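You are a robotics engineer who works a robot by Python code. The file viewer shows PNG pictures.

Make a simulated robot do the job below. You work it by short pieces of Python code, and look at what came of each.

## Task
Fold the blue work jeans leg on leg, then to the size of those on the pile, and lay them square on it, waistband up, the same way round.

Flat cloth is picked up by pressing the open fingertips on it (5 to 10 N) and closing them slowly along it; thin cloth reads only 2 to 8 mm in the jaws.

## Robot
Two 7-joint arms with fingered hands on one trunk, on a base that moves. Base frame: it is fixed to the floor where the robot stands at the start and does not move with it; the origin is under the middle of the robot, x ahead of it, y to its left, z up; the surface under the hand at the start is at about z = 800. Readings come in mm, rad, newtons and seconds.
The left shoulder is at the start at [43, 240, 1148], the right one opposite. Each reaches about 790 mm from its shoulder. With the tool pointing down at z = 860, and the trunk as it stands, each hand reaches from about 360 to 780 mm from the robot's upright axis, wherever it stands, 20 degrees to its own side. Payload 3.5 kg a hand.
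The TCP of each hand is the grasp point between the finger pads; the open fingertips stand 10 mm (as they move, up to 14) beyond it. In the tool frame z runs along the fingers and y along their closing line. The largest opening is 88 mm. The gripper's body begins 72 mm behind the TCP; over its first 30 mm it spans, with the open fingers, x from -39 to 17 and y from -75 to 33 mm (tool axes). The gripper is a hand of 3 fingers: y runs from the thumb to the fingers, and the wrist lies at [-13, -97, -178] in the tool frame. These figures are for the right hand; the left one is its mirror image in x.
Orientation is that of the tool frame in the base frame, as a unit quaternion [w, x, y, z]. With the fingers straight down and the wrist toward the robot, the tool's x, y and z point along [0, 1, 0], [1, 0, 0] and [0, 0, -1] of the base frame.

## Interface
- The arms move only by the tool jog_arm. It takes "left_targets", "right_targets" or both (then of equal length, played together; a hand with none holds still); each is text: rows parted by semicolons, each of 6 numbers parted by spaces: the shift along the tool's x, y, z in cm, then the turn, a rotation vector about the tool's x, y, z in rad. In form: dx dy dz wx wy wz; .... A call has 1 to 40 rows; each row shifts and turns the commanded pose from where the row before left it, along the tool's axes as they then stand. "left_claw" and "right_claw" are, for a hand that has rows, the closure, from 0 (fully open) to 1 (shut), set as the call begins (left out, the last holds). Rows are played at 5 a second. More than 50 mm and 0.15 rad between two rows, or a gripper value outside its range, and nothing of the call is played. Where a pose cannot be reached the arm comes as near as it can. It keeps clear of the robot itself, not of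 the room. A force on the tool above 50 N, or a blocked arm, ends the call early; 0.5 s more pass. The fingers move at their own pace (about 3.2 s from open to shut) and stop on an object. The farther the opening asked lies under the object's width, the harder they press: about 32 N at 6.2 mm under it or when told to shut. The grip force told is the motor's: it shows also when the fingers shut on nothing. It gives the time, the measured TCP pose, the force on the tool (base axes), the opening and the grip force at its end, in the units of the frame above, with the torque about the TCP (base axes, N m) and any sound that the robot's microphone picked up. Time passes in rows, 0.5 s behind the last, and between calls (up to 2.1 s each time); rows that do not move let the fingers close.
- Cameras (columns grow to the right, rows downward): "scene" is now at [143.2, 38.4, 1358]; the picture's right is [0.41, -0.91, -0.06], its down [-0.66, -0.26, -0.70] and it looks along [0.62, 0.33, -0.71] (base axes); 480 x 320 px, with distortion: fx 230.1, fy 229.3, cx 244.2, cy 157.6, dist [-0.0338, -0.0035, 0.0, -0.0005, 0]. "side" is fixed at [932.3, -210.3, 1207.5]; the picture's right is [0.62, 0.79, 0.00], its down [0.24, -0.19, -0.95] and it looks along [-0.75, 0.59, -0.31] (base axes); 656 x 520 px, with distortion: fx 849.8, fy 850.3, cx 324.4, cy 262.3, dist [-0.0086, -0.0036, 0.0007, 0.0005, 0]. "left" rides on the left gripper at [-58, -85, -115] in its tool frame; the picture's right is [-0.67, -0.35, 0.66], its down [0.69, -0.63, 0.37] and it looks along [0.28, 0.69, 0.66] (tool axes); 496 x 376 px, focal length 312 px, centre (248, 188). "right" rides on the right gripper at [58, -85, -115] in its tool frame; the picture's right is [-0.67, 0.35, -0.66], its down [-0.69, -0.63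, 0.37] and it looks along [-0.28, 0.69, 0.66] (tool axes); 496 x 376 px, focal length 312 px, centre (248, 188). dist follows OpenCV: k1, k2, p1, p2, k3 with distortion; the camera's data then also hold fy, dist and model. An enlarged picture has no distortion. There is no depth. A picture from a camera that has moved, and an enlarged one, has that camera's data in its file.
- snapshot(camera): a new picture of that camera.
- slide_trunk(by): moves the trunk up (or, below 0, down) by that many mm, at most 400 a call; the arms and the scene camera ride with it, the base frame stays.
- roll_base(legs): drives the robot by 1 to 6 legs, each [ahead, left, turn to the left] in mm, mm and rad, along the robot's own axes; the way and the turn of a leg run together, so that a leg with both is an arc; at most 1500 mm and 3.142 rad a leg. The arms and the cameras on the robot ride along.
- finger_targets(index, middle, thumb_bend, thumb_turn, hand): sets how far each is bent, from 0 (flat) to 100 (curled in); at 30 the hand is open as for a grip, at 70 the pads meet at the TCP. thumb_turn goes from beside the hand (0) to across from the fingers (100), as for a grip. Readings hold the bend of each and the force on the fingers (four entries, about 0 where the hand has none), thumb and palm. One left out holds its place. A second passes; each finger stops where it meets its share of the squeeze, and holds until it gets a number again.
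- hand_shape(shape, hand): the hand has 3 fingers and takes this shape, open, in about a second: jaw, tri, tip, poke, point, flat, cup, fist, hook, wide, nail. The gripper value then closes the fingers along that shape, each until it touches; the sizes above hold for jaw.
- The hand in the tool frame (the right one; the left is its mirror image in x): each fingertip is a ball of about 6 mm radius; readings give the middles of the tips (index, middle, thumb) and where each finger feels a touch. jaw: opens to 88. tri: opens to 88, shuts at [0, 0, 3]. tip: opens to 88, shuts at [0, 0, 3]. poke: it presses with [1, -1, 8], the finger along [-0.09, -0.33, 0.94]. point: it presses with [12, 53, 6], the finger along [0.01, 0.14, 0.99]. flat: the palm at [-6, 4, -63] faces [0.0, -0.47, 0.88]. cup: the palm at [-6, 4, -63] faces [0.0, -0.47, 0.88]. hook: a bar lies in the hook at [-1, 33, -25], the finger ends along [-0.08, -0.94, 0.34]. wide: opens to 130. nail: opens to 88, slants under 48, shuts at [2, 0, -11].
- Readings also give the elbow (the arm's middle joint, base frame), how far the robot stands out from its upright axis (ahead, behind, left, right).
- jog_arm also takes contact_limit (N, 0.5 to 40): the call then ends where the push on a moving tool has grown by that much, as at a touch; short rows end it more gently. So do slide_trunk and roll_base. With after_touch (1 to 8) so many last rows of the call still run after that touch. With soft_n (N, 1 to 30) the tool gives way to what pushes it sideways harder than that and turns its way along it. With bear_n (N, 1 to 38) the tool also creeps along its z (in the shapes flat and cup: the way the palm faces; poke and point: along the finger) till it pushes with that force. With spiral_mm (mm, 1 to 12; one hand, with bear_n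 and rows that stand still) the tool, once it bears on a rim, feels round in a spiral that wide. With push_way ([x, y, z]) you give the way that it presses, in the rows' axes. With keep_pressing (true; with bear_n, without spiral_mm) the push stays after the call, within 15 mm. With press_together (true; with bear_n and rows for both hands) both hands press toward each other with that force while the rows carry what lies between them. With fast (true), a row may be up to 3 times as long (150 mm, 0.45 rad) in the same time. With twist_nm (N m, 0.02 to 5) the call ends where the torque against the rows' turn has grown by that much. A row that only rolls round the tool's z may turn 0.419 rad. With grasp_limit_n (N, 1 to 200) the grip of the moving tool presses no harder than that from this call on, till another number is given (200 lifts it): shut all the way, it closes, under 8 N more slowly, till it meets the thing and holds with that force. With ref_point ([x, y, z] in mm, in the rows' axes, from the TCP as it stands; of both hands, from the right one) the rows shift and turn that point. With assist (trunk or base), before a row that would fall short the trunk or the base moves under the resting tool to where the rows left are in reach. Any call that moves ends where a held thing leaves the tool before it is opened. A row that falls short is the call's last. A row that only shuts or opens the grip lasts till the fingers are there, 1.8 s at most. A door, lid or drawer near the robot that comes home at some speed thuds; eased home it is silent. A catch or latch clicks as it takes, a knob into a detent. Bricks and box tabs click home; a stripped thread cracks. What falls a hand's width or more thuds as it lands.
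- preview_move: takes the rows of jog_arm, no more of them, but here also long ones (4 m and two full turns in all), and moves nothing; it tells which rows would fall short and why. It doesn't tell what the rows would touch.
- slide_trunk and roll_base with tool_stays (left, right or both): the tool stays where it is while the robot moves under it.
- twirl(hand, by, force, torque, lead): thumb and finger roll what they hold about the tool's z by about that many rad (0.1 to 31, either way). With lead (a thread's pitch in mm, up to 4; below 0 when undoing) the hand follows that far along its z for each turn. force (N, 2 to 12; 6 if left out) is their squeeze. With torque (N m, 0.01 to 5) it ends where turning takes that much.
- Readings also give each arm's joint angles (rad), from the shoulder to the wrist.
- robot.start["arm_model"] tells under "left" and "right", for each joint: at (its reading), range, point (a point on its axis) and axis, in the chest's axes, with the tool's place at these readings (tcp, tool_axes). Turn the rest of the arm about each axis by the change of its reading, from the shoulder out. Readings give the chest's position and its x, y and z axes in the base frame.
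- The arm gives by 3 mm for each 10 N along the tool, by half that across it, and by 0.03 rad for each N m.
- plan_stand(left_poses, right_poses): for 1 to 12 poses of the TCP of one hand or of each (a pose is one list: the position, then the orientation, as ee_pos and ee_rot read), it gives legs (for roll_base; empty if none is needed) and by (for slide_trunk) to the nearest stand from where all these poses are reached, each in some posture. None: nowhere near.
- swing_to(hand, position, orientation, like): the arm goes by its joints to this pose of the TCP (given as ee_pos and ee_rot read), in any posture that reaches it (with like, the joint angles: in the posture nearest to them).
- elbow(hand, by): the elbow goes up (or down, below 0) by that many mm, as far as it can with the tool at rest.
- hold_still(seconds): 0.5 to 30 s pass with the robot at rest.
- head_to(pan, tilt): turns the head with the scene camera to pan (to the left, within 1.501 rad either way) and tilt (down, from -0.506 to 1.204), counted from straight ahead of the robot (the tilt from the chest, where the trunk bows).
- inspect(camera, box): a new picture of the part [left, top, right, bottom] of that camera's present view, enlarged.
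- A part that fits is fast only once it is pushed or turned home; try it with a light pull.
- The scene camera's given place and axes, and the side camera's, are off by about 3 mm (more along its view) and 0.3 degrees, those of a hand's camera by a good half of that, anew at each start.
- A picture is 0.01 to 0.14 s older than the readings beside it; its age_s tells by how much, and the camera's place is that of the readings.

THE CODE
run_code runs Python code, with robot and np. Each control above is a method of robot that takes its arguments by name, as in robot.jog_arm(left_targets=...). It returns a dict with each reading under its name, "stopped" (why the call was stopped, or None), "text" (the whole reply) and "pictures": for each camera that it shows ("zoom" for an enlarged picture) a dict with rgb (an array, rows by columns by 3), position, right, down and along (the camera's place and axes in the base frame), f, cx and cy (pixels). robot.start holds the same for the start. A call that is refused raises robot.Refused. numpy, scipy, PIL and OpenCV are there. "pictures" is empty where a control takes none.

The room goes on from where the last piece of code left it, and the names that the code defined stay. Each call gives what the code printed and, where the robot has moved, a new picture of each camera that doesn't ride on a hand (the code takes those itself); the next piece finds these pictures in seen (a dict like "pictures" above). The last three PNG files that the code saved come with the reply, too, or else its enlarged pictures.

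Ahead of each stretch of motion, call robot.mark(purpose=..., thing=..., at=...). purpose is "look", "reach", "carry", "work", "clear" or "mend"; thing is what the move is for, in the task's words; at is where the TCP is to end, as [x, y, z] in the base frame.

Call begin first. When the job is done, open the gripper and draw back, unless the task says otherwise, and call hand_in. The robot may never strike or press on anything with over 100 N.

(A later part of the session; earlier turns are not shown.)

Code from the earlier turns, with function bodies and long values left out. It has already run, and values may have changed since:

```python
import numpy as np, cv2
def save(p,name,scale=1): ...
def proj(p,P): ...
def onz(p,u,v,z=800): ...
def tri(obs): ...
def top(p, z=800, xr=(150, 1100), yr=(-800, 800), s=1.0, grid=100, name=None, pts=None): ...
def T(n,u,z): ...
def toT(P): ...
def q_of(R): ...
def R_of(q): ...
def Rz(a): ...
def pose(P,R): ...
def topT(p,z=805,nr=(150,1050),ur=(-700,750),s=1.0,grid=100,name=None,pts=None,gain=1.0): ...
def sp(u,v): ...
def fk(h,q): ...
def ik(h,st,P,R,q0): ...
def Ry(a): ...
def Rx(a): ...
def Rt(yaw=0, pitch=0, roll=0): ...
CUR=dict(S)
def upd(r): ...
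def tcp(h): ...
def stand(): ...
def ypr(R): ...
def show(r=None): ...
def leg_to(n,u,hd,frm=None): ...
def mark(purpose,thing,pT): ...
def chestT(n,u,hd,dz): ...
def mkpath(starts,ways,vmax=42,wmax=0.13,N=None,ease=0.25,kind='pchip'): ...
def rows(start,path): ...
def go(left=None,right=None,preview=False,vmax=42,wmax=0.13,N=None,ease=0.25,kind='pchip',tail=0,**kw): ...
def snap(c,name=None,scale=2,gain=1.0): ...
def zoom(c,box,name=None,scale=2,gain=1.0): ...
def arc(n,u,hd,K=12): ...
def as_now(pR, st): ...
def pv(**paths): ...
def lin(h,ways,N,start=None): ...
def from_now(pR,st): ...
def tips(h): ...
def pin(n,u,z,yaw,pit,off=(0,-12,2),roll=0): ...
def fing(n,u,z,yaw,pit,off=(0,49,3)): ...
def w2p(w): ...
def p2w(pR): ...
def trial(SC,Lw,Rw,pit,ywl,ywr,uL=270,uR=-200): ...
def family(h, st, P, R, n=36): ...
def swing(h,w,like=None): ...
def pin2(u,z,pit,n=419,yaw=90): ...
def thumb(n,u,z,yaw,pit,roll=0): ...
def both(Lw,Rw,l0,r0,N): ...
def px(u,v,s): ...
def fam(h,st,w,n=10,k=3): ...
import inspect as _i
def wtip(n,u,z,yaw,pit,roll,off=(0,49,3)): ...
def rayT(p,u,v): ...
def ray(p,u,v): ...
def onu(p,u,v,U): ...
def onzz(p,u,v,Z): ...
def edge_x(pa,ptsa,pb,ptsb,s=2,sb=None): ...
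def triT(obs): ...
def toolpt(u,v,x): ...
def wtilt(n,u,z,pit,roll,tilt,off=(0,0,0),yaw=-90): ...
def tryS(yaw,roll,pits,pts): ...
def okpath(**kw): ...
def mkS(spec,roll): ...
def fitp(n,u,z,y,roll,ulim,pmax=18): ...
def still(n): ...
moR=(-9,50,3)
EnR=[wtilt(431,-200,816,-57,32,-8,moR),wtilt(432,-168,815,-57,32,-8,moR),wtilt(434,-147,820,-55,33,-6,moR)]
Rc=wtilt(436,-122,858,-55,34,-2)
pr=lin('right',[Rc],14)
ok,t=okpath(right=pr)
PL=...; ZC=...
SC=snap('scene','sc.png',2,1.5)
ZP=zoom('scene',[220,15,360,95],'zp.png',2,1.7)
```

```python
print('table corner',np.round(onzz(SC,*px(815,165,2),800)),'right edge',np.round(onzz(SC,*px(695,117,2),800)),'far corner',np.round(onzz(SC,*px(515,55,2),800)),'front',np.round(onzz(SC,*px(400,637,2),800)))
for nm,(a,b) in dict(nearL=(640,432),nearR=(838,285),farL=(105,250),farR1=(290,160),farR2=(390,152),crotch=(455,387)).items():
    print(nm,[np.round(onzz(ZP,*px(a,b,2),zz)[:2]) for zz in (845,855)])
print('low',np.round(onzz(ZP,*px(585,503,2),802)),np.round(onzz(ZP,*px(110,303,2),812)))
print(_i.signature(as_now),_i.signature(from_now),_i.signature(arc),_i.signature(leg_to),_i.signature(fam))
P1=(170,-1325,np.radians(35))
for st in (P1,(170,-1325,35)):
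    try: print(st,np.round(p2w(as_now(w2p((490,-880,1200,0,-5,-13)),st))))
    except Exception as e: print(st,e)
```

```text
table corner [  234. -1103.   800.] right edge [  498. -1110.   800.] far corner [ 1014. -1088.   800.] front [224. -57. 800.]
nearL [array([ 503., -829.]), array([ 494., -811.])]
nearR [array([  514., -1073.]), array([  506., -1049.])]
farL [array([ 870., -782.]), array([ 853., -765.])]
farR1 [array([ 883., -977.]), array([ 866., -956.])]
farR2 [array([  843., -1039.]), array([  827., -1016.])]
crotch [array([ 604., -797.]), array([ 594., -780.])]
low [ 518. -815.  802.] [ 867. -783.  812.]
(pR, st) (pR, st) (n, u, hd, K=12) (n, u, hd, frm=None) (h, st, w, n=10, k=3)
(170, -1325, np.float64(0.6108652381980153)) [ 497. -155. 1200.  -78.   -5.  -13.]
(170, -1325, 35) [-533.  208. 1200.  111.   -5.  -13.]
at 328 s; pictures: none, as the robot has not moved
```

```python
SP=72.
def pair(n,u,z,yaw,pit,rl_=-13,rr_=36,dz=-7,sp=None):
    sp=sp or SP
    x=np.array([-np.sin(np.radians(yaw)),np.cos(np.radians(yaw)),0])   # toward the left hand
    zt=w2p((0,0,0,yaw,pit,0))[1][:,2]
    c=np.array([n,u,z],float)
    l=c+x*sp/2+zt*dz/2; r_=c-x*sp/2-zt*dz/2
    return (*l,yaw,pit,rl_),(*r_,yaw,pit,rr_)
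print(np.round(pair(472,-122,862,-90,-55,dz=0)))
P1=(170,-1345,np.radians(35)); P2=(400,-1345,np.radians(35))
cen=p2w(as_now(w2p((480,-915,1200,0,-5,0)),P1)); print(np.round(cen))
lift=[pair(471,-116,930,-90,-42,dz=-2),pair(469,-118,1020,-88,-24,dz=-5),pair(468,-132,1115,-84,-11),pair(*cen[:5])]
pl=lin('left',[a for a,b in lift],24); pr=lin('right',[b for a,b in lift],24)
ok,t=okpath(left=pl,right=pr); print(t[:500])
for h,k in (('left',0),('right',1)):
    print(h); fam(h,(-3,70,np.radians(-43.5),0),lift[-1][k])
```

```text
[[ 508. -122.  862.  -90.  -55.  -13.]
 [ 436. -122.  862.  -90.  -55.   36.]]
[ 480. -148. 1200.  -78.   -5.    0.]
every row is in reach

left
left [ 516. -141. 1203.  -78.   -5.  -13.]
    [ 1.62  1.19 -0.75  1.5   2.42 -1.86  0.85] 0.44 [ 509.  188. 1228.]
    [ 2.46 -0.05  2.08  1.51 -0.67 -2.29 -0.47] 0.35 [ 268.  -63. 1331.]
    [ 1.96  1.32 -1.32  1.52 -1.49  1.53  2.85] 0.15 [ 489.  214. 1288.]
right
right [ 445. -155. 1197.  -78.   -5.   36.]
    [ 2.42  0.47 -1.56  1.56 -2.12  1.57 -1.09] 0.55 [  88. -268. 1369.]
    [ 2.44  0.47 -1.58  1.56  1.96 -1.55  2.97] 0.03 [  86. -265. 1373.]
    [ 1.82  0.17 -0.74  1.54  1.82 -2.63 -3.  ] 0.0 [ 159. -289. 1197.]
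at 328 s; pictures: scene, side
```

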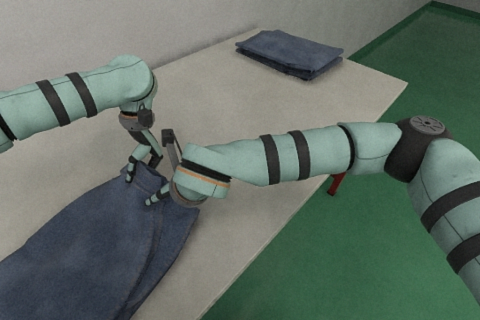

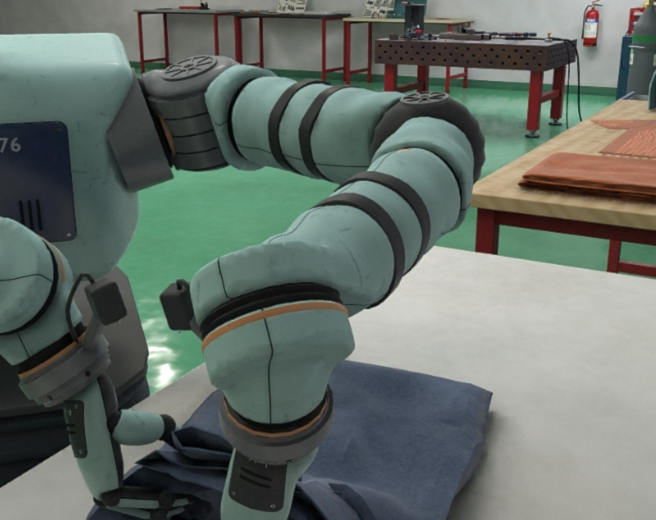

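```python
print([ (np.round(j['range'],2).tolist()) for j in robot.start['arm_model']['left']['joints']] if 'joints' in robot.start['arm_model']['left'] else robot.start['arm_model']['left'].keys())
for st in [(450,-1340,33),(480,-1340,36),(430,-1340,25),(500,-1340,30)]:
    print('=== stand',st)
    a,b=pair(816,-915,888,0,-52)
    for h,w in (('left',a),('right',b)):
        fam(h,(st[0],st[1],np.radians(st[2]),0),w,k=2)
```

```text
dict_keys(['at', 'range', 'point', 'axis', 'slides', 'tcp', 'tool_axes'])
=== stand (450, -1340, 33)
left [ 819. -879.  890.    0.  -52.  -13.]
    [ 1.6   0.44 -1.67  0.46 -1.77  1.98  2.37] 0.42 [ 631. -928. 1130.]
    [ 1.59 -0.    1.61  0.45 -0.51 -2.23  0.24] 0.4 [ 662. -993. 1106.]
right [ 813. -951.  886.    0.  -52.   36.]
    [ 1.61  0.44 -1.57  1.34 -1.75  0.87 -1.13] 0.84 [  897. -1337.  1135.]
    [ 1.35  0.38 -1.18  1.34  1.64 -1.22  2.53] 0.47 [  889. -1351.  1063.]
=== stand (480, -1340, 36)
left [ 819. -879.  890.    0.  -52.  -13.]
    [ 1.61  0.52 -1.66  0.7  -1.75  1.91  2.5 ] 0.5 [ 625. -901. 1142.]
    [ 1.65 -0.14  1.78  0.69 -0.73 -2.18  0.05] 0.26 [  690. -1026.  1109.]
right [ 813. -951.  886.    0.  -52.   36.]
    [ 1.63  0.49 -1.61  1.49 -1.86  0.83 -0.91] 0.89 [  935. -1326.  1144.]
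    [ 1.27  0.41 -1.12  1.48  1.53 -1.3   2.69] 0.31 [  922. -1347.  1044.]
=== stand (430, -1340, 25)
left [ 819. -879.  890.    0.  -52.  -13.]
    [ 1.56  0.7  -1.63  0.72 -1.75  1.9   2.53] 0.47 [ 623. -892. 1142.]
    [ 1.6   0.01  1.78  0.72 -0.7  -2.2   0.07] 0.41 [  688. -1024.  1107.]
right [ 813. -951.  886.    0.  -52.   36.]
    [ 1.62  0.21 -1.53  1.05 -1.62  0.95 -1.44] 0.61 [  839. -1342.  1121.]
    [ 1.46  0.18 -1.24  1.04  1.79 -1.17  2.29] 0.58 [  834. -1350.  1079.]
=== stand (500, -1340, 30)
left [ 819. -879.  890.    0.  -52.  -13.]
    [ 1.53  0.85 -1.55  1.11 -1.81  1.84  2.71] 0.29 [ 618. -849. 1151.]
    [ 1.73 -0.19  1.97  1.1  -0.96 -2.06 -0.26] 0.21 [  746. -1068.  1122.]
right [ 813. -951.  886.    0.  -52.   36.]
    [ 1.67  0.32 -1.62  1.39 -1.81  0.83 -0.95] 0.73 [  927. -1328.  1142.]
    [ 1.34  0.26 -1.17  1.39  1.54 -1.28  2.66] 0.34 [  916. -1348.  1049.]
at 328 s; pictures: none, as the robot has not moved
```

```python
def lay_pts(n0=492,u=-915):
    return [(n0,u,1200,0,-5),(560,u,1130,0,-8),(650,u,1055,0,-16),(735,u,985,0,-30),(790,u,925,0,-44),(816,u,888,0,-52)]
def emu(st,ways):
    out=[]
    for w in ways:
        a,b=pair(*w); out.append((tuple(p2w(as_now(w2p(a),st))),tuple(p2w(as_now(w2p(b),st)))))
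    return out
LP=lay_pts()
for st in [(480,-1340,30),(470,-1340,26),(450,-1340,28)]:
    s=(st[0],st[1],np.radians(st[2]))
    # reverse order from the present low pose: end pose first, then up the laying path
    E=emu(s,LP[::-1])
    for k in (3,4,5,6):
        pl=lin('left',[a for a,b in E[:k]],36); pr=lin('right',[b for a,b in E[:k]],36)
        ok,t=okpath(left=pl,right=pr); print(st,'up to',LP[::-1][k-1],ok,t[:160].replace('\n',' ') if not ok else '')
        if not ok: break
```

```text
(480, -1340, 30) up to (735, -915, 985, 0, -30) True 
(480, -1340, 30) up to (650, -915, 1055, 0, -16) False right hand would fall short: row 36 (row 36: the arm would meet the robot's body; short by 9.0 mm and 0.017 rad; the last pose is in reach with the trunk moved 
(470, -1340, 26) up to (735, -915, 985, 0, -30) True 
(470, -1340, 26) up to (650, -915, 1055, 0, -16) False right hand would fall short: row 33, 34, 35, 36 (row 33: the arm would meet the robot's body; short by 9.0 mm and 0.017 rad; no clear posture reaches the last p
(450, -1340, 28) up to (735, -915, 985, 0, -30) True 
(450, -1340, 28) up to (650, -915, 1055, 0, -16) True 
(450, -1340, 28) up to (560, -915, 1130, 0, -8) False left hand would fall short: row 35, 36 (row 35: joint 5 at its end (1 is at the shoulder); short by 8.0 mm and 0.0 rad; another posture of the arm reaches the l
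at 328 s; pictures: scene, side
```

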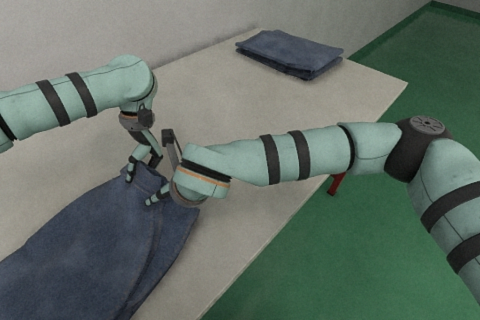

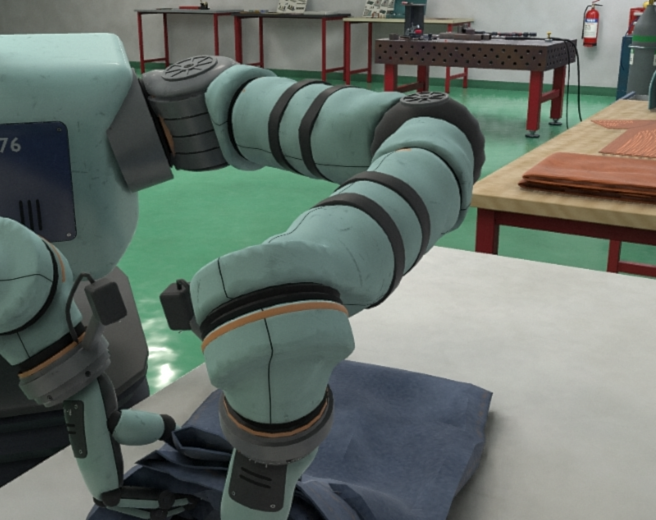

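```python
P1=(170,-1340,np.radians(33))
cen=p2w(as_now(w2p((480,-915,1200,0,-5,0)),P1)); print(np.round(cen))
lift=[pair(471,-116,930,-90,-42,dz=-2),pair(470,-116,1020,-87,-24,dz=-5),pair(471,-128,1115,-82,-11),pair(*cen[:5])]
r=go(left=[a for a,b in lift],right=[b for a,b in lift],preview=True,N=26); print(r['text'][:200])
if 'every row' in r['text']:
    mark('carry','blue work jeans',cen[:3])
    r=go(left=[a for a,b in lift],right=[b for a,b in lift],N=26,tail=3)
    for h in ('left','right'):
        P,R=tcp(h); print([np.round(R.T@(t-P),1) for t in tips(h)])
    SC=snap('scene','sc.png',2,1.5); PS=snap('side','s.png',1.5,1.3); PR=snap('right','r.png',2,1.6)
```

```text
[ 483. -133. 1200.  -76.   -5.    0.]
rows 26
every row is in reach
left fingertips at the last pose, as now bent (base frame): [[523.0, 77.0, 1200.0], [535.0, 85.0, 1196.0], [516.0, 97.0, 1202.0]]
right fingertips at the last pose, as now bent (base frame): [[474.0, 43.0, 1196.0], [464.0, 37.0, 1188.0], [459.0, 57.0, 1196.0]]
every row is in reach
left fingertips at the last pose, as now bent (base frame): [[523.0, 77.0, 1200.0], [535.0, 85.0, 1196.0], [516.0, 97.0, 1202.0]]
right fingertips at the last pose, as now bent (
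rows 26
stopped: None  t 333.7
   ["left joints allow a turn about the tool's z of: [0.524, -1.396]", "right joints allow a turn about the tool's z of: [1.047, -1.745]"]
stand -3 70 -43.5 chest z 1073.1
left [ 517.1 -124.4 1203. ] ypr [-76.5  -5.1 -13. ] F [ 0.3 -0.5 -4.2] w 0.0 gf 32.0 ff [0.1, 0.0, 0.0, 0.1, 0.1, 0.1] elb [ 509.  192. 1206.] q [ 2.01  1.34 -0.93  1.48  2.65 -1.98  0.96]
right [ 447.1 -139.7 1195.7] ypr [-77.   -5.   36.1] F [-0.7 -2.9 -4.4] w 0.0 gf 31.7 ff [0.0, 0.0, 0.0, 0.1, 0.1, 0.0] elb [  94. -268. 1316.] q [ 2.62  0.49 -1.44  1.46 -2.09  1.77 -1.28]
[array([-5.2,  5.8,  4.2]), array([9.5, 7.3, 5.8]), array([  1.5, -13.1,   2.3])]
[array([5.5, 4. , 4.5]), array([-9.8,  3.8,  5.5]), array([  1.5, -16.3,   3.9])]
at 335 s; pictures: scene, side, sc.png, s.png, r.png
```

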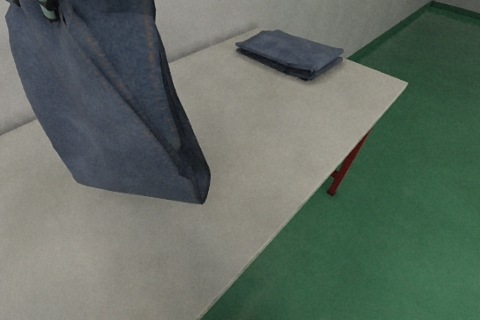

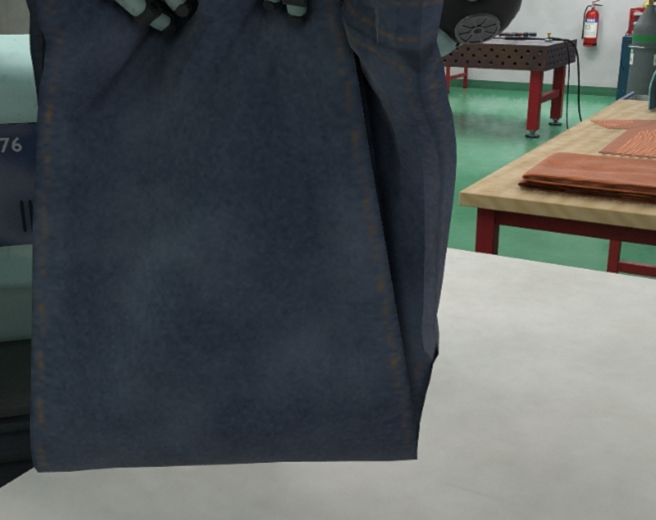

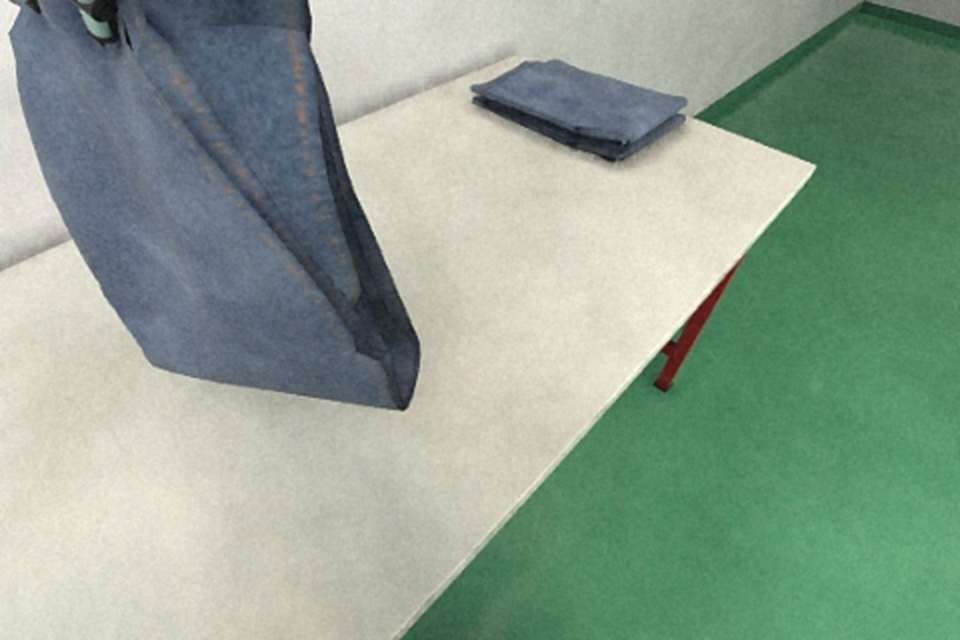

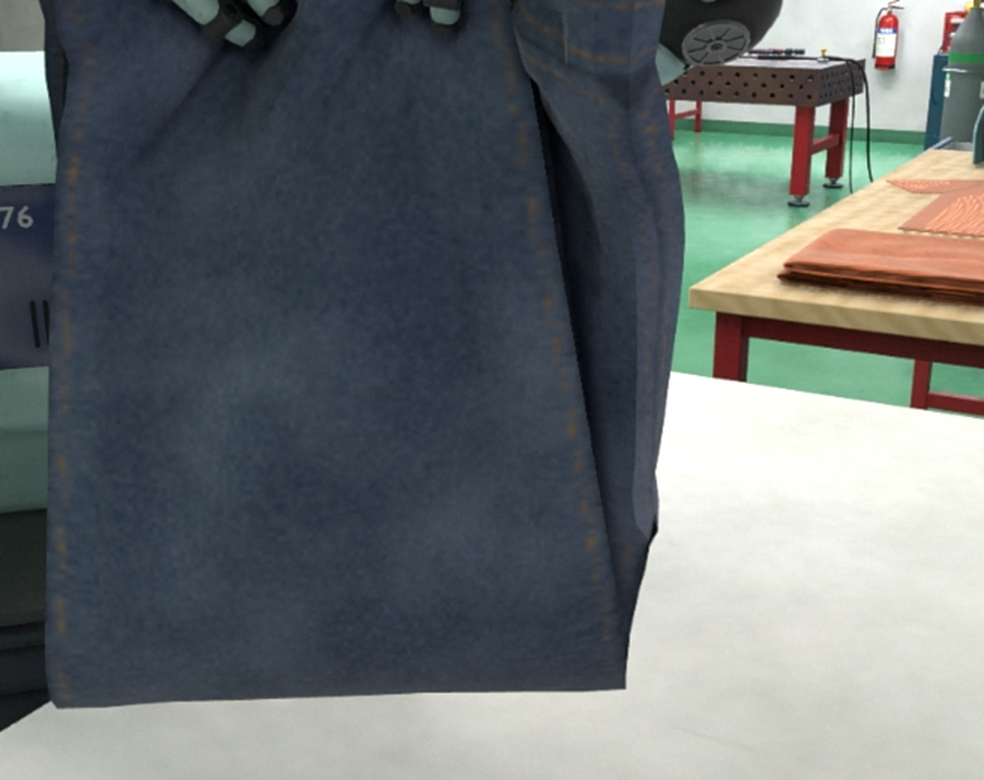

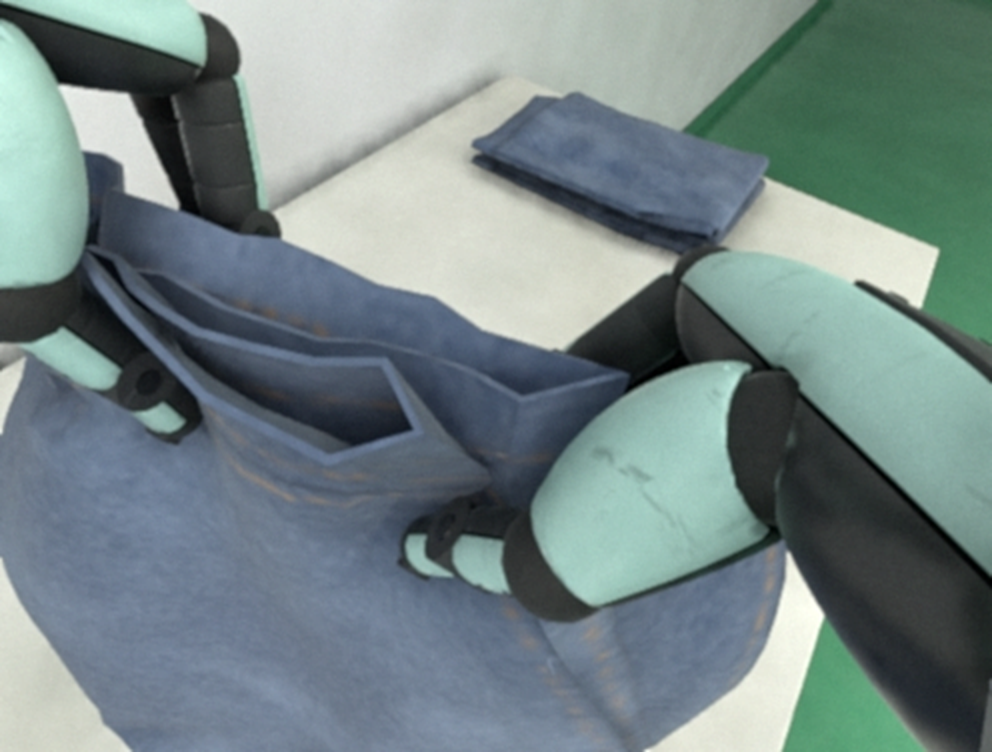

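```python
A,eA=tri([(PS,*px(55,706,1.5)),(SC,*px(404,409,2))]); B,eB=tri([(PS,*px(626,688,1.5)),(SC,*px(152,364,2))])
A,B=toT(A),toT(B); print(np.round(A),np.round(B),np.round(eA,1),np.round(eB,1),'len',np.linalg.norm(A-B))
cl,cr=tcp('left')[0],tcp('right')[0]; c=(cl+cr)/2; ex=(cl-cr)*[1,1,0]; ex/=np.linalg.norm(ex); ey=np.array([ex[1],-ex[0],0])
for nm,Q in (('near',A),('far',B)): print(nm,'left %.0f fwd %.0f down %.0f'%((Q-c)@ex,(Q-c)@ey,-(Q-c)[2]))
print('bottom yaw',np.degrees(np.arctan2((B-A)[1],(B-A)[0])),'grip yaw',np.degrees(np.arctan2(ex[1],ex[0])))
def onpl(p,u,v,d=0):
    o,dr=rayT(p,u,v); t=((c+ey*d-o)@ey)/(dr@ey); Q=o+t*dr; return np.round([(Q-c)@ex,-(Q-c)[2]])
for nm,(a,b) in dict(farwide=(684,230),crotch=(657,530),farbot=(626,688),nearbot=(52,700),nearmid=(47,450),neartop=(60,130)).items():
    print(nm,[onpl(PS,*px(a,b,1.5),d) for d in (-15,0,15)])
print(np.round(toT(np.array(PS['position']))))
```

```text
[ 345. -185.  878.] [571. -32. 876.] [[12.  -3.6]
 [ 4.5 -0.4]] [[ 6.2 -5.9]
 [ 3.5  0.9]] len 272.98357815764257
near left -145 fwd 22 down 321
far left 108 fwd -79 down 323
bottom yaw 34.03839690485827 grip yaw 12.33489415666057
farwide [array([130.,  85.]), array([133.,  82.]), array([135.,  79.])]
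crotch [array([125., 213.]), array([127., 206.]), array([130., 199.])]
farbot [array([115., 290.]), array([117., 281.]), array([120., 272.])]
nearbot [array([-187.,  350.]), array([-175.,  339.]), array([-163.,  328.])]
nearmid [array([-172.,  209.]), array([-161.,  203.]), array([-149.,  196.])]
neartop [array([-146.,   56.]), array([-136.,   54.]), array([-125.,   52.])]
[ 778. -555. 1208.]
at 335 s; pictures: none, as the robot has not moved
```

```python
s0=stand(); s1=(-28,-1245,np.radians(20)); s2=(170,-1348,np.radians(33))
l1=leg_to(*s1); l2=leg_to(*s2,frm=s1); print(np.round(l1,3),np.round(l2,3))
def sim(st,leg,K=40):
    n,u,h=st; out=[]
    for k in range(K):
        hm=h+leg[2]/K/2
        n+=(leg[0]*np.cos(hm)-leg[1]*np.sin(hm))/K; u+=(leg[0]*np.sin(hm)+leg[1]*np.cos(hm))/K; h+=leg[2]/K; out.append((n,u,h))
    return out
def dtab(n,u): return np.hypot(max(225-n,0),max(-1110-u,0))
a1=sim(s0,l1); a2=sim(a1[-1],l2)
print('ends',np.round(a1[-1],2),np.round(a2[-1],2),'min clearance',min(dtab(n,u) for n,u,h in a1+a2),'min n',min(a[0] for a in a1))
if min(dtab(n,u) for n,u,h in a1+a2)>226:
    mark('carry','blue work jeans',(480,-920,1200))
    r=robot.roll_base(legs=[[float(x) for x in l1],[float(x) for x in l2]]); show(r)
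    r=robot.head_to(pan=0.25,tilt=0.78)
    SC=snap('scene','sc.png',2,1.5); PR=snap('right','r.png',2,1.6); PL=snap('left','l.png',2,1.6)
```

```text
[ 2.561680e+02 -1.360999e+03  1.109000e+00] [ 131.521 -180.913    0.227]
ends [-2.80000e+01 -1.24504e+03  3.50000e-01] [ 1.70000e+02 -1.34804e+03  5.80000e-01] min clearance 241.18014216882528 min n -202.5929225813472
stopped: stopped in leg 2: the robot was blocked (the scanner: something stands in the base's way); the commanded pose is now the measured one  t 347.5
   ['stops so far: 1', "stopped in leg 2: the robot was blocked (the scanner: something stands in the base's way); the commanded pose is now the measured one"]
stand 153 -1338 31.7 chest z 1073.2
left [ 471.8 -884.9 1202.8] ypr [ -1.2  -5.1 -12.9] F [ 1.3 -2.6 -3.9] w 0.0 gf 32.0 ff [0.1, 0.0, 0.0, 0.1, 0.0, 0.0] elb [ 164. -811. 1206.] q [ 2.01  1.34 -0.94  1.48  2.65 -1.98  0.97]
right [ 469.  -956.9 1194.6] ypr [-2.  -4.9 36.1] F [ 0.2  1.4 -3.7] w 0.0 gf 31.8 ff [0.1, 0.0, 0.0, 0.1, 0.0, 0.0] elb [  501. -1332.  1316.] q [ 2.62  0.49 -1.44  1.46 -2.09  1.76 -1.28]
at 350 s; pictures: scene, side, sc.png, r.png, l.png
```

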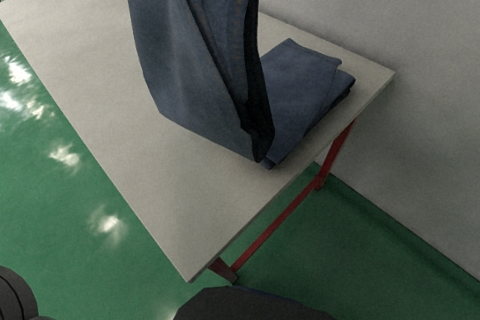

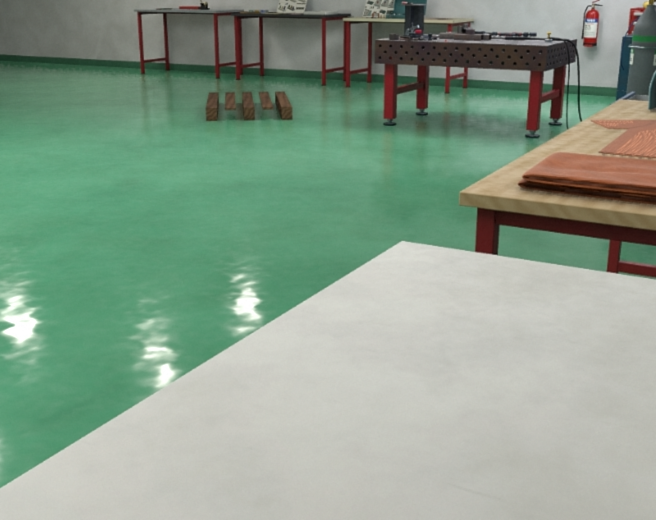

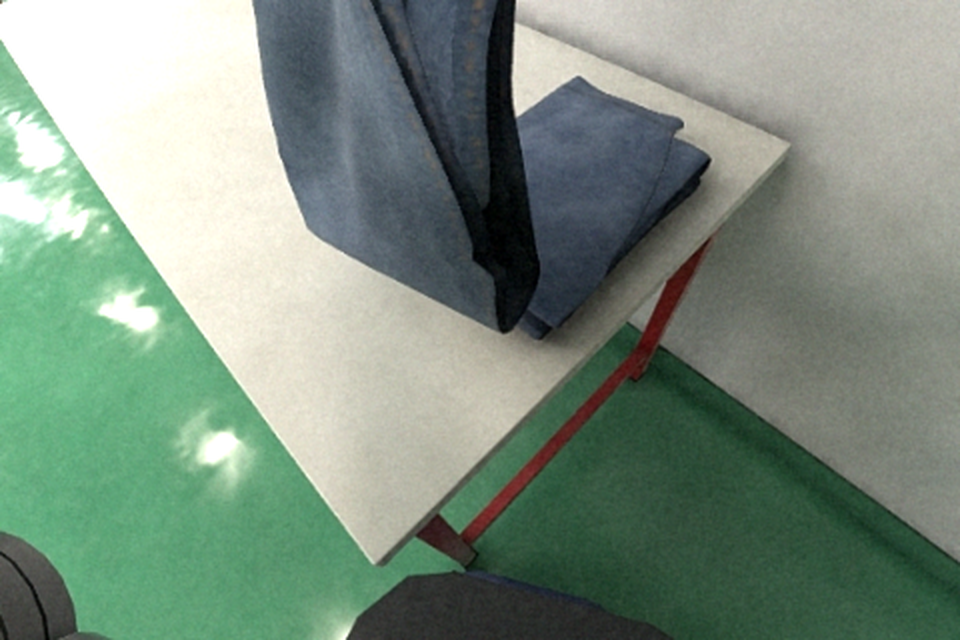

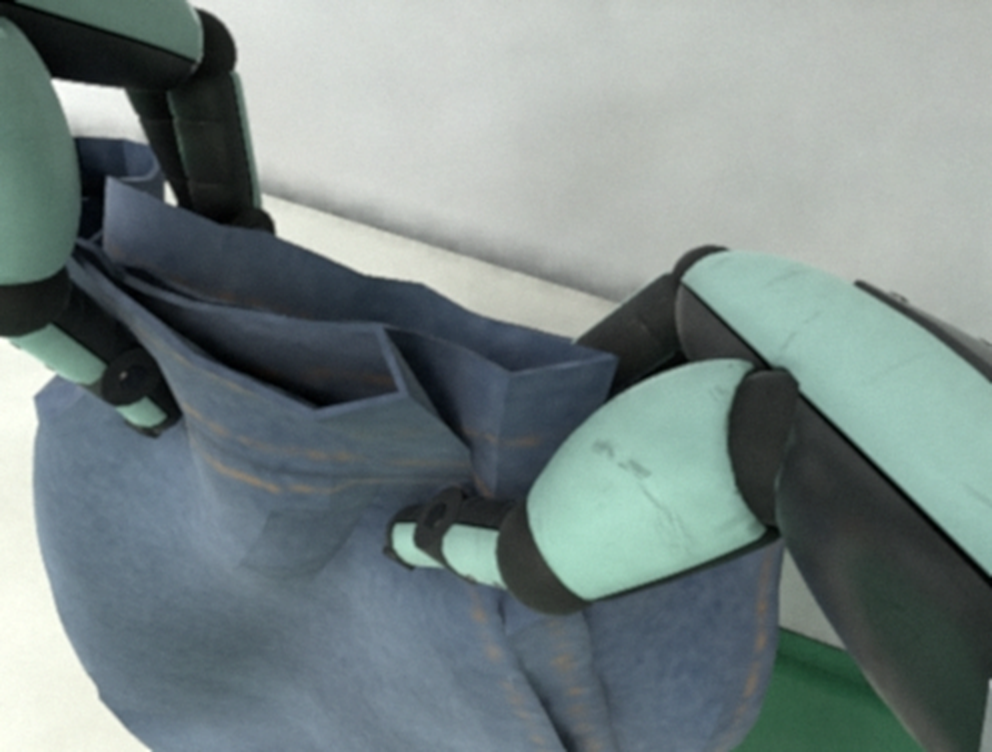

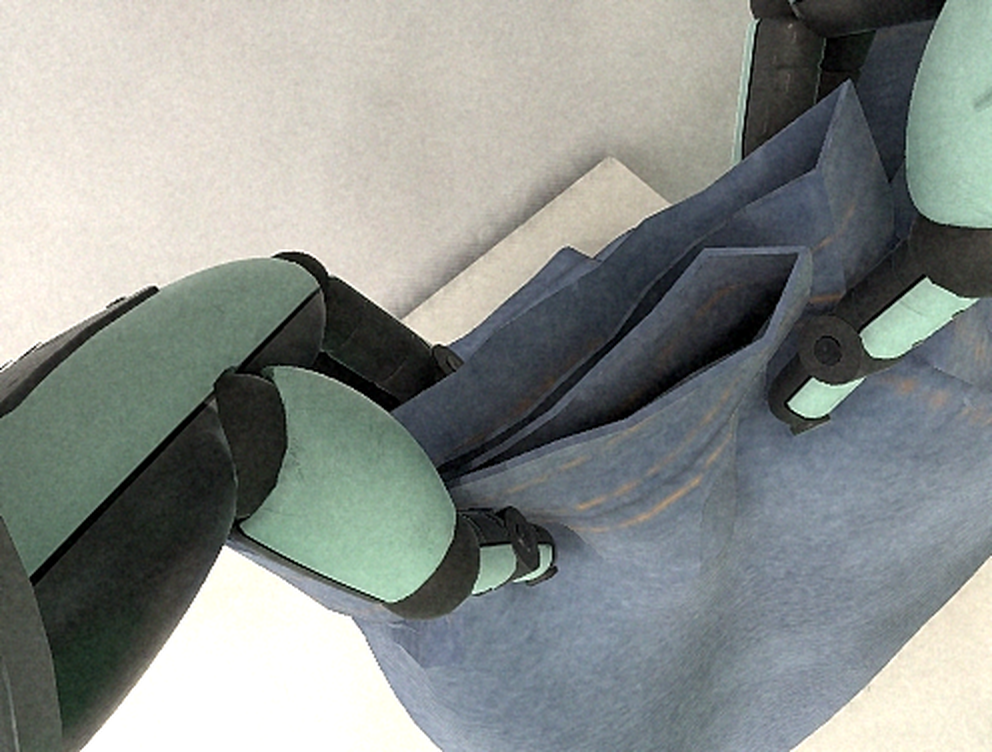

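```python
print([ (k,v) for k,v in CUR.items() if 'out' in k or 'stand' in k or 'base' in k or 'extent' in k])
print([l for l in r['text'].split('\n') if 'out' in l][:4])
for h in ('left','right'):
    P,R=tcp(h); print([np.round(R.T@(t-P),1) for t in tips(h)])
ZB=zoom('scene',[160,220,360,320],'zb.png',2,2.2)
print('corner',np.round(onzz(SC,*px(375,563,2),800)),'far corner',np.round(onzz(SC,*px(790,145,2),800)),'cam',np.round(toT(np.array(SC['position']))))
print('leg foot',[np.round(onzz(SC,*px(a,b,2),0)) for a,b in [(468,567),(479,553),(642,380),(630,378)]])
print('bar',[[np.round(onzz(SC,*px(a,b,2),zz)) for zz in (100,150,200)] for a,b in [(470,543),(637,370)]])
print('wall',[np.round(onzz(SC,*px(a,b,2),0)) for a,b in [(660,365),(958,595)]])
for nm,(a,b) in dict(farL=(578,77),waistR=(684,122),kneeR=(710,158),nearR=(553,325),nearRlow=(540,338)).items():
    print(nm,[np.round(onzz(SC,*px(a,b,2),zz)[:2]) for zz in (810,840,850)])
```

```text
[('stands out', [560.0, 260.0, 510.0, 290.0]), ("right joints allow a turn about the tool's z of", [1.047, -1.745]), ('right hand out of reach, approached as far as the arm can', 'row 10 (row 10: joint 5 at its end (1 is at the shoulder); short by 12.0 mm and 0.052 rad)'), ("left joints allow a turn about the tool's z of", [0.524, -1.396])]
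['stands out: [560.0, 260.0, 510.0, 290.0]']
[array([-4. ,  4.3,  3.9]), array([9.5, 7.3, 5.8]), array([  5.7, -13.2,   1.6])]
[array([4.8, 3.8, 4.2]), array([-9.5,  0.2,  3.3]), array([  6.1, -16.1,   4.2])]
corner [  232. -1107.   800.] far corner [ 1007. -1105.   800.] cam [  305. -1217.  1258.]
leg foot [array([  264., -1083.,     0.]), array([  304., -1080.,     0.]), array([  958., -1087.,     0.]), array([  939., -1059.,     0.])]
bar [[array([  304., -1061.,   100.]), array([  304., -1068.,   150.]), array([  304., -1074.,   200.])], [array([  921., -1070.,   100.]), array([  894., -1077.,   150.]), array([  868., -1083.,   200.])]]
wall [array([ 1034., -1097.,     0.]), array([ 1021., -1950.,     0.])]
farL [array([ 924., -765.]), array([ 882., -796.]), array([ 868., -806.])]
waistR [array([ 935., -965.]), array([ 893., -982.]), array([ 879., -987.])]
kneeR [array([  888., -1038.]), array([  849., -1050.]), array([  836., -1054.])]
nearR [array([  524., -1060.]), array([  509., -1070.]), array([  504., -1074.])]
nearRlow [array([  501., -1061.]), array([  488., -1071.]), array([  484., -1074.])]
at 350 s; pictures: zb.png
```

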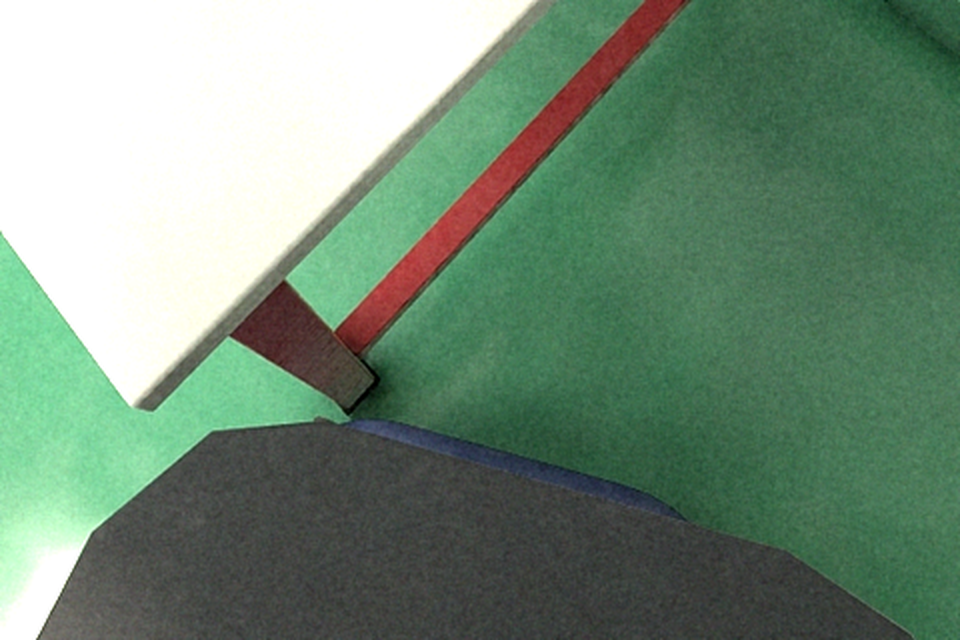

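```python
print(robot.start.get('stands out')); print([k for k in robot.start.keys()])
print(robot.start['text'][:1500])
LP=[(492,-915,1200,0,-5),(560,-915,1130,0,-8),(650,-915,1055,0,-16),(735,-915,985,0,-30),(790,-915,925,0,-44),(816,-915,888,0,-52)]
for st in [(470,-1375,30),(490,-1375,33),(490,-1395,33),(510,-1395,36)]:
    s=(st[0],st[1],np.radians(st[2]))
    E=emu(s,LP[2:]+[(850,-915,890,0,-50)])
    pl=lin('left',[a for a,b in E],38); pr=lin('right',[b for a,b in E],38)
    ok,t=okpath(left=pl,right=pr); print(st,ok,t[:260].replace('\n',' ') if not ok else '')
```

```text
[470.0, 230.0, 600.0, 340.0]
['stopped', 'text', 'time', 'left_ee_pos', 'left_ee_rot', 'left_contact_force', 'left_wrist_torque', 'left_grip_width', 'left_grip_force', 'left_shape', 'left_bend', 'left_finger forces', 'left_fingertips', 'left_joint angles', 'left_elbow', 'right_ee_pos', 'right_ee_rot', 'right_contact_force', 'right_wrist_torque', 'right_grip_width', 'right_grip_force', 'right_shape', 'right_bend', 'right_finger forces', 'right_fingertips', 'right_joint angles', 'right_elbow', 'trunk travel left (down, up)', 'robot x, y, heading', 'stands out', 'chest position', 'chest axes', 'head pan, tilt', 'pictures', 'arm_model']
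time: 0.0
left_ee_pos: [340.1, 445.4, 1079.0]
left_ee_rot: [-0.001, 0.707, 0.707, -0.001]
left_contact_force: [0.0, 0.0, 0.0]
left_wrist_torque: [0.0, 0.0, 0.0]
left_grip_width: 87.6
left_grip_force: 0.1
left_shape: jaw
left_bend: [30.0, 30.0, 30.0, 97.0]
left_finger forces: [0.0, 0.0, 0.0, 0.0, 0.0, 0.0]
left_fingertips: [[-5.0, 48.5, 2.7], [9.8, 50.1, 3.2], [-0.3, -50.3, 1.2]]
left_joint angles: [-0.445, 1.375, 1.061, 2.218, 2.053, -1.733, 0.927]
left_elbow: [-0.0, 538.0, 1126.0]
right_ee_pos: [404.4, 18.9, 1116.9]
right_ee_rot: [0.0, 0.708, 0.706, -0.001]
right_contact_force: [0.0, 0.0, 0.0]
right_wrist_torque: [0.0, 0.0, 0.0]
right_grip_width: 87.6
right_grip_force: 0.0
right_shape: jaw
right_bend: [30.0, 30.0, 30.0, 97.0]
right_finger forces: [0.0, 0.0, 0.0, 0.0, 0.0, 0.1]
right_fingertips: [[5.2, 47.7, 2.0], [-8.8, 49.9, 3.1], [-0.4, -50.4, 0.8]]
right_joint angles: [2.264, 0.754, -1.471, 2.051, -2.18, 1.745, -1.874]
right_elbow: [313.0, -278.0, 1348.0]
trunk travel left (down, up): [-226.0, 228.0]
robot x, y, heading: [-1.6, -1.5, -0.001]
stands out: [470.0, 230.0, 600.0, 340.0]
chest position: [14.1, 1.9, 1149.3]
chest axes: [[0.9901, -0.0002, -0.1403], [0.0, 1.0, -0.0016], [0.1403, 0.0016, 0.9901]]
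head pan, tilt: [0.431, 0.66]
(470, -1375, 30) False right hand would fall short: row 10, 11, 12, 13, 14, 15, 16 (row 10: the arm would meet the robot's body; short by 11.0 mm and 0.017 rad; another posture of the arm reaches the last pose; with assist the robot looks for a place from which the rows are in reach
(490, -1375, 33) False right hand would fall short: row 10, 11, 12, 13, 14, 15 (row 10: the arm would meet the robot's body; short by 10.0 mm and 0.017 rad; another posture of the arm reaches the last pose; with assist the robot looks for a place from which the rows are in reach) 
(490, -1395, 33) False right hand would fall short: row 8, 9, 10, 11, 12, 13, 14, 15 (row 8: the arm would meet the robot's body; short by 5.0 mm and 0.0 rad; another posture of the arm reaches the last pose; with assist the robot looks for a place from which the rows are in reach) 
(510, -1395, 36) False right hand would fall short: row 8, 9, 10, 11, 12, 13, 14, 15 (row 8: the arm would meet the robot's body; short by 6.0 mm and 0.0 rad; another posture of the arm reaches the last pose; with assist the robot looks for a place from which the rows are in reach)
at 350 s; pictures: scene, side
```

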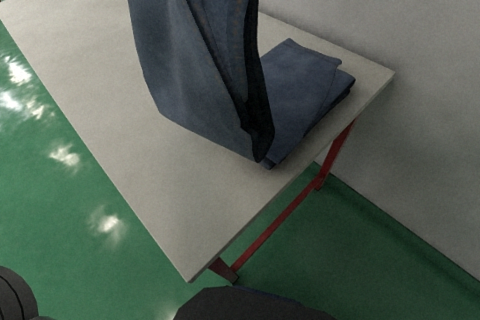

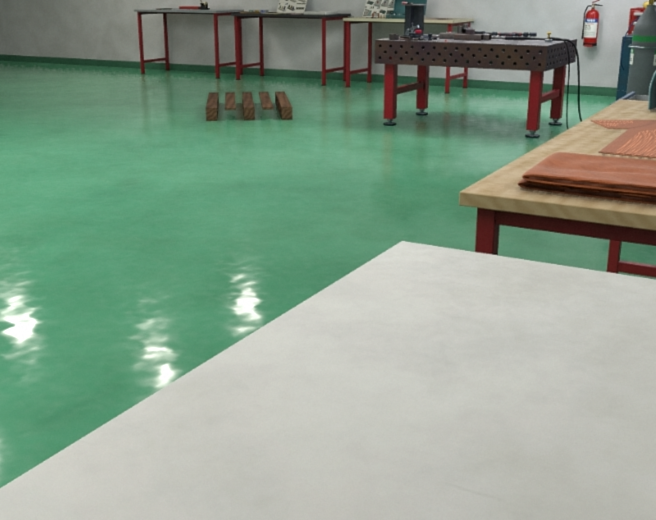

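```python
ZH=zoom('scene',[130,60,330,190],'zh.png',2,2.0)
for zz in (872,877,882):
    A=onzz(SC,*px(505,333,2),zz); B=onzz(SC,*px(307,228,2),zz); print(np.round(A),np.round(B),'len %.0f'%np.linalg.norm(A-B),'twist %.1f'%(np.degrees(np.arctan2((B-A)[1],(B-A)[0]))-90))
S_=(665,-915,1042,0,-24)
LP=[S_,(740,-915,980,0,-36),(790,-915,925,0,-46),(816,-915,888,0,-52),(850,-915,890,0,-50)]
for st in [(445,-1375,30),(440,-1372,27),(455,-1385,34),(425,-1365,22)]:
    s=(st[0],st[1],np.radians(st[2]))
    E=emu(s,LP)
    pl=lin('left',[a for a,b in E],38); pr=lin('right',[b for a,b in E],38)
    ok,t=okpath(left=pl,right=pr); print(st,ok,t[:260].replace('\n',' ') if not ok else '')
E=[pair(*w) for w in [(492,-915,1200,0,-5),(570,-915,1125,0,-12),S_]]
ok,t=okpath(left=lin('left',[a for a,b in E],20),right=lin('right',[b for a,b in E],20)); print('here',ok,t[:260])
E=emu((175,-1378,np.radians(31)),[(570,-915,1125,0,-12),S_])
ok,t=okpath(left=lin('left',[a for a,b in E],20),right=lin('right',[b for a,b in E],20)); print('after leg A',ok,t[:260])
```

```text
[  455. -1054.   872.] [ 396. -787.  872.] len 273 twist 12.4
[  453. -1056.   877.] [ 395. -793.  877.] len 270 twist 12.4
[  451. -1058.   882.] [ 394. -798.  882.] len 266 twist 12.4
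(445, -1375, 30) True 
(440, -1372, 27) False right hand would fall short: row 16, 17, 18 (row 16: the arm would meet the robot's body; short by 9.0 mm and 0.017 rad; another posture of the arm reaches the last pose; with assist the robot looks for a place from which the rows are in reach) 
(455, -1385, 34) False left hand would fall short: row 38 (row 38: the arm is stretched; short by 6.0 mm and 0.0 rad; the last pose is in reach with the trunk moved by -50.0 mm; with assist the robot looks for a place from which the rows are in reach) 
(425, -1365, 22) False right hand would fall short: row 14, 15, 16, 17, 18, 19 (row 14: the arm would meet the robot's body; short by 9.0 mm and 0.017 rad; another posture of the arm reaches the last pose; with assist the robot looks for a place from which the rows are in reach) 
here False left hand would fall short: row 19, 20 (row 19: the arm is stretched; short by 6.0 mm and 0.017 rad; no clear posture reaches the last pose from here; it does with the base 100.0 mm ahead and 0.0 to the left; it does with the tool turned by [0.489, -0.192, -0.
after leg A False left hand would fall short: row 19, 20 (row 19: the arm is stretched; short by 5.0 mm and 0.0 rad; no clear posture reaches the last pose from here; it does with the base 100.0 mm ahead and 0.0 to the left; it does with the tool turned by [0.489, -0.175, -0.07
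at 350 s; pictures: scene, side, zh.png
```

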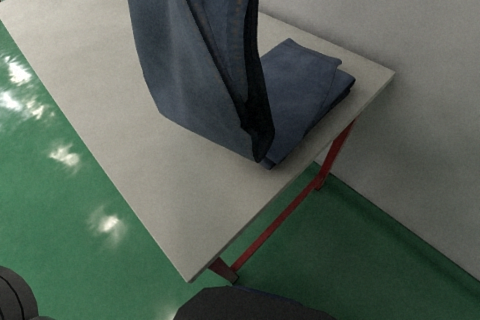

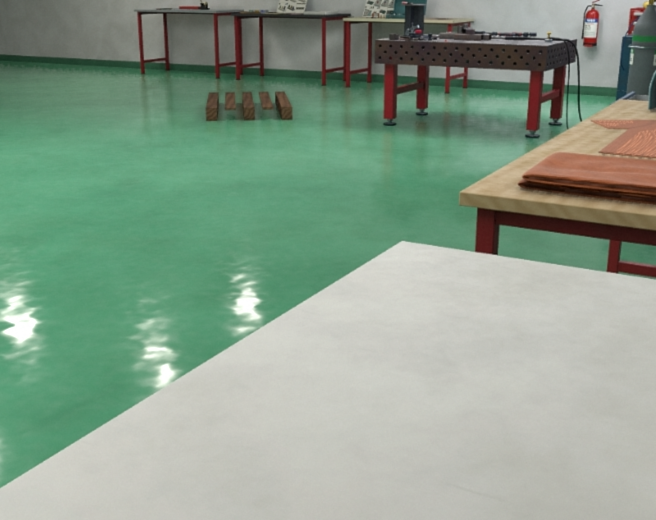

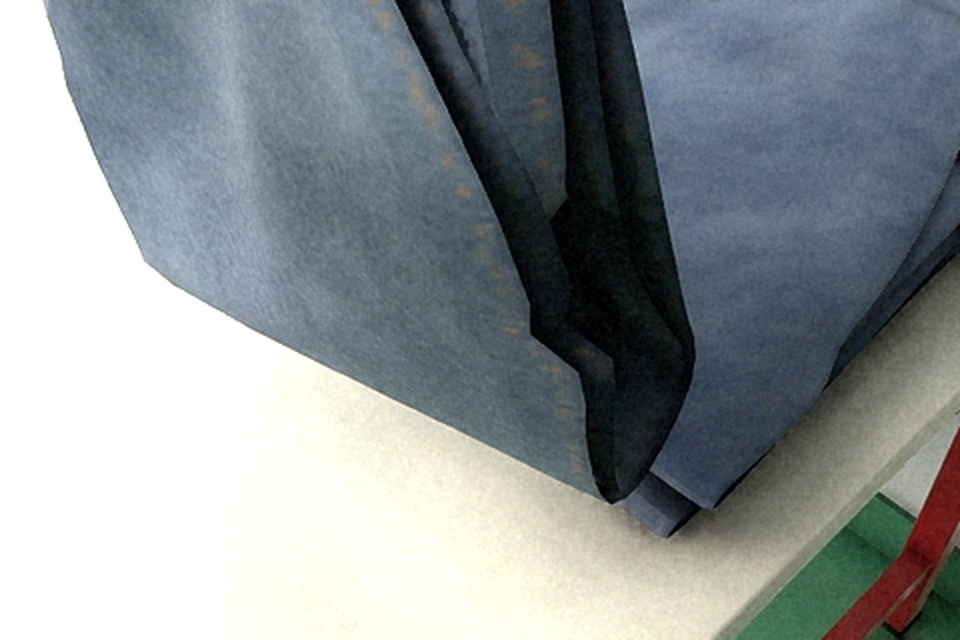

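```python
ZQ=zoom('scene',[250,25,370,125],'zq.png',2,1.8)
for nm,a,b in [('farL',(103,250),(578,77)),('waistR',(290,159),(684,122)),('kneeR',(392,152),(710,158))]:
    print(nm,triT([(ZP,*px(*a,2)),(SC,*px(*b,2))]))
print('nearR',triT([(ZP,*px(841,288,2)),(ZH,*px(712,510,2))]),'low',triT([(ZP,*px(833,345,2)),(ZH,*px(668,537,2))]))
UC=-930
st1=[(538,UC,1192,-12,-5),(590,UC,1140,-9,-11),(668,UC,1060,-4,-24)]
st2=[st1[-1],(742,UC,988,-1,-36),(792,UC,930,0,-46),(820,UC,890,0,-52),(852,UC,890,0,-50)]
for a_,b_ in [((215,-1382,31),(450,-1382,31)),((215,-1382,33),(455,-1382,33))]:
    for st,ways in ((a_,st1),(b_,st2)):
        E=emu((st[0],st[1],np.radians(st[2])),ways)
        ok,t=okpath(left=lin('left',[a for a,b in E],38),right=lin('right',[b for a,b in E],38)); print(st,ok,t[:200].replace('\n',' ') if not ok else '')
```

```text
farL (array([ 884., -794.,  838.]), np.float64(0.4))
waistR (array([ 888., -983.,  843.]), np.float64(0.0))
kneeR (array([  849., -1050.,   841.]), np.float64(0.3))
nearR (array([  511., -1077.,   841.]), np.float64(2.5)) low (array([  499., -1063.,   814.]), np.float64(2.1))
(215, -1382, 31) True 
(450, -1382, 31) True 
(215, -1382, 33) True 
(455, -1382, 33) True
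at 350 s; pictures: scene, side, zq.png
```

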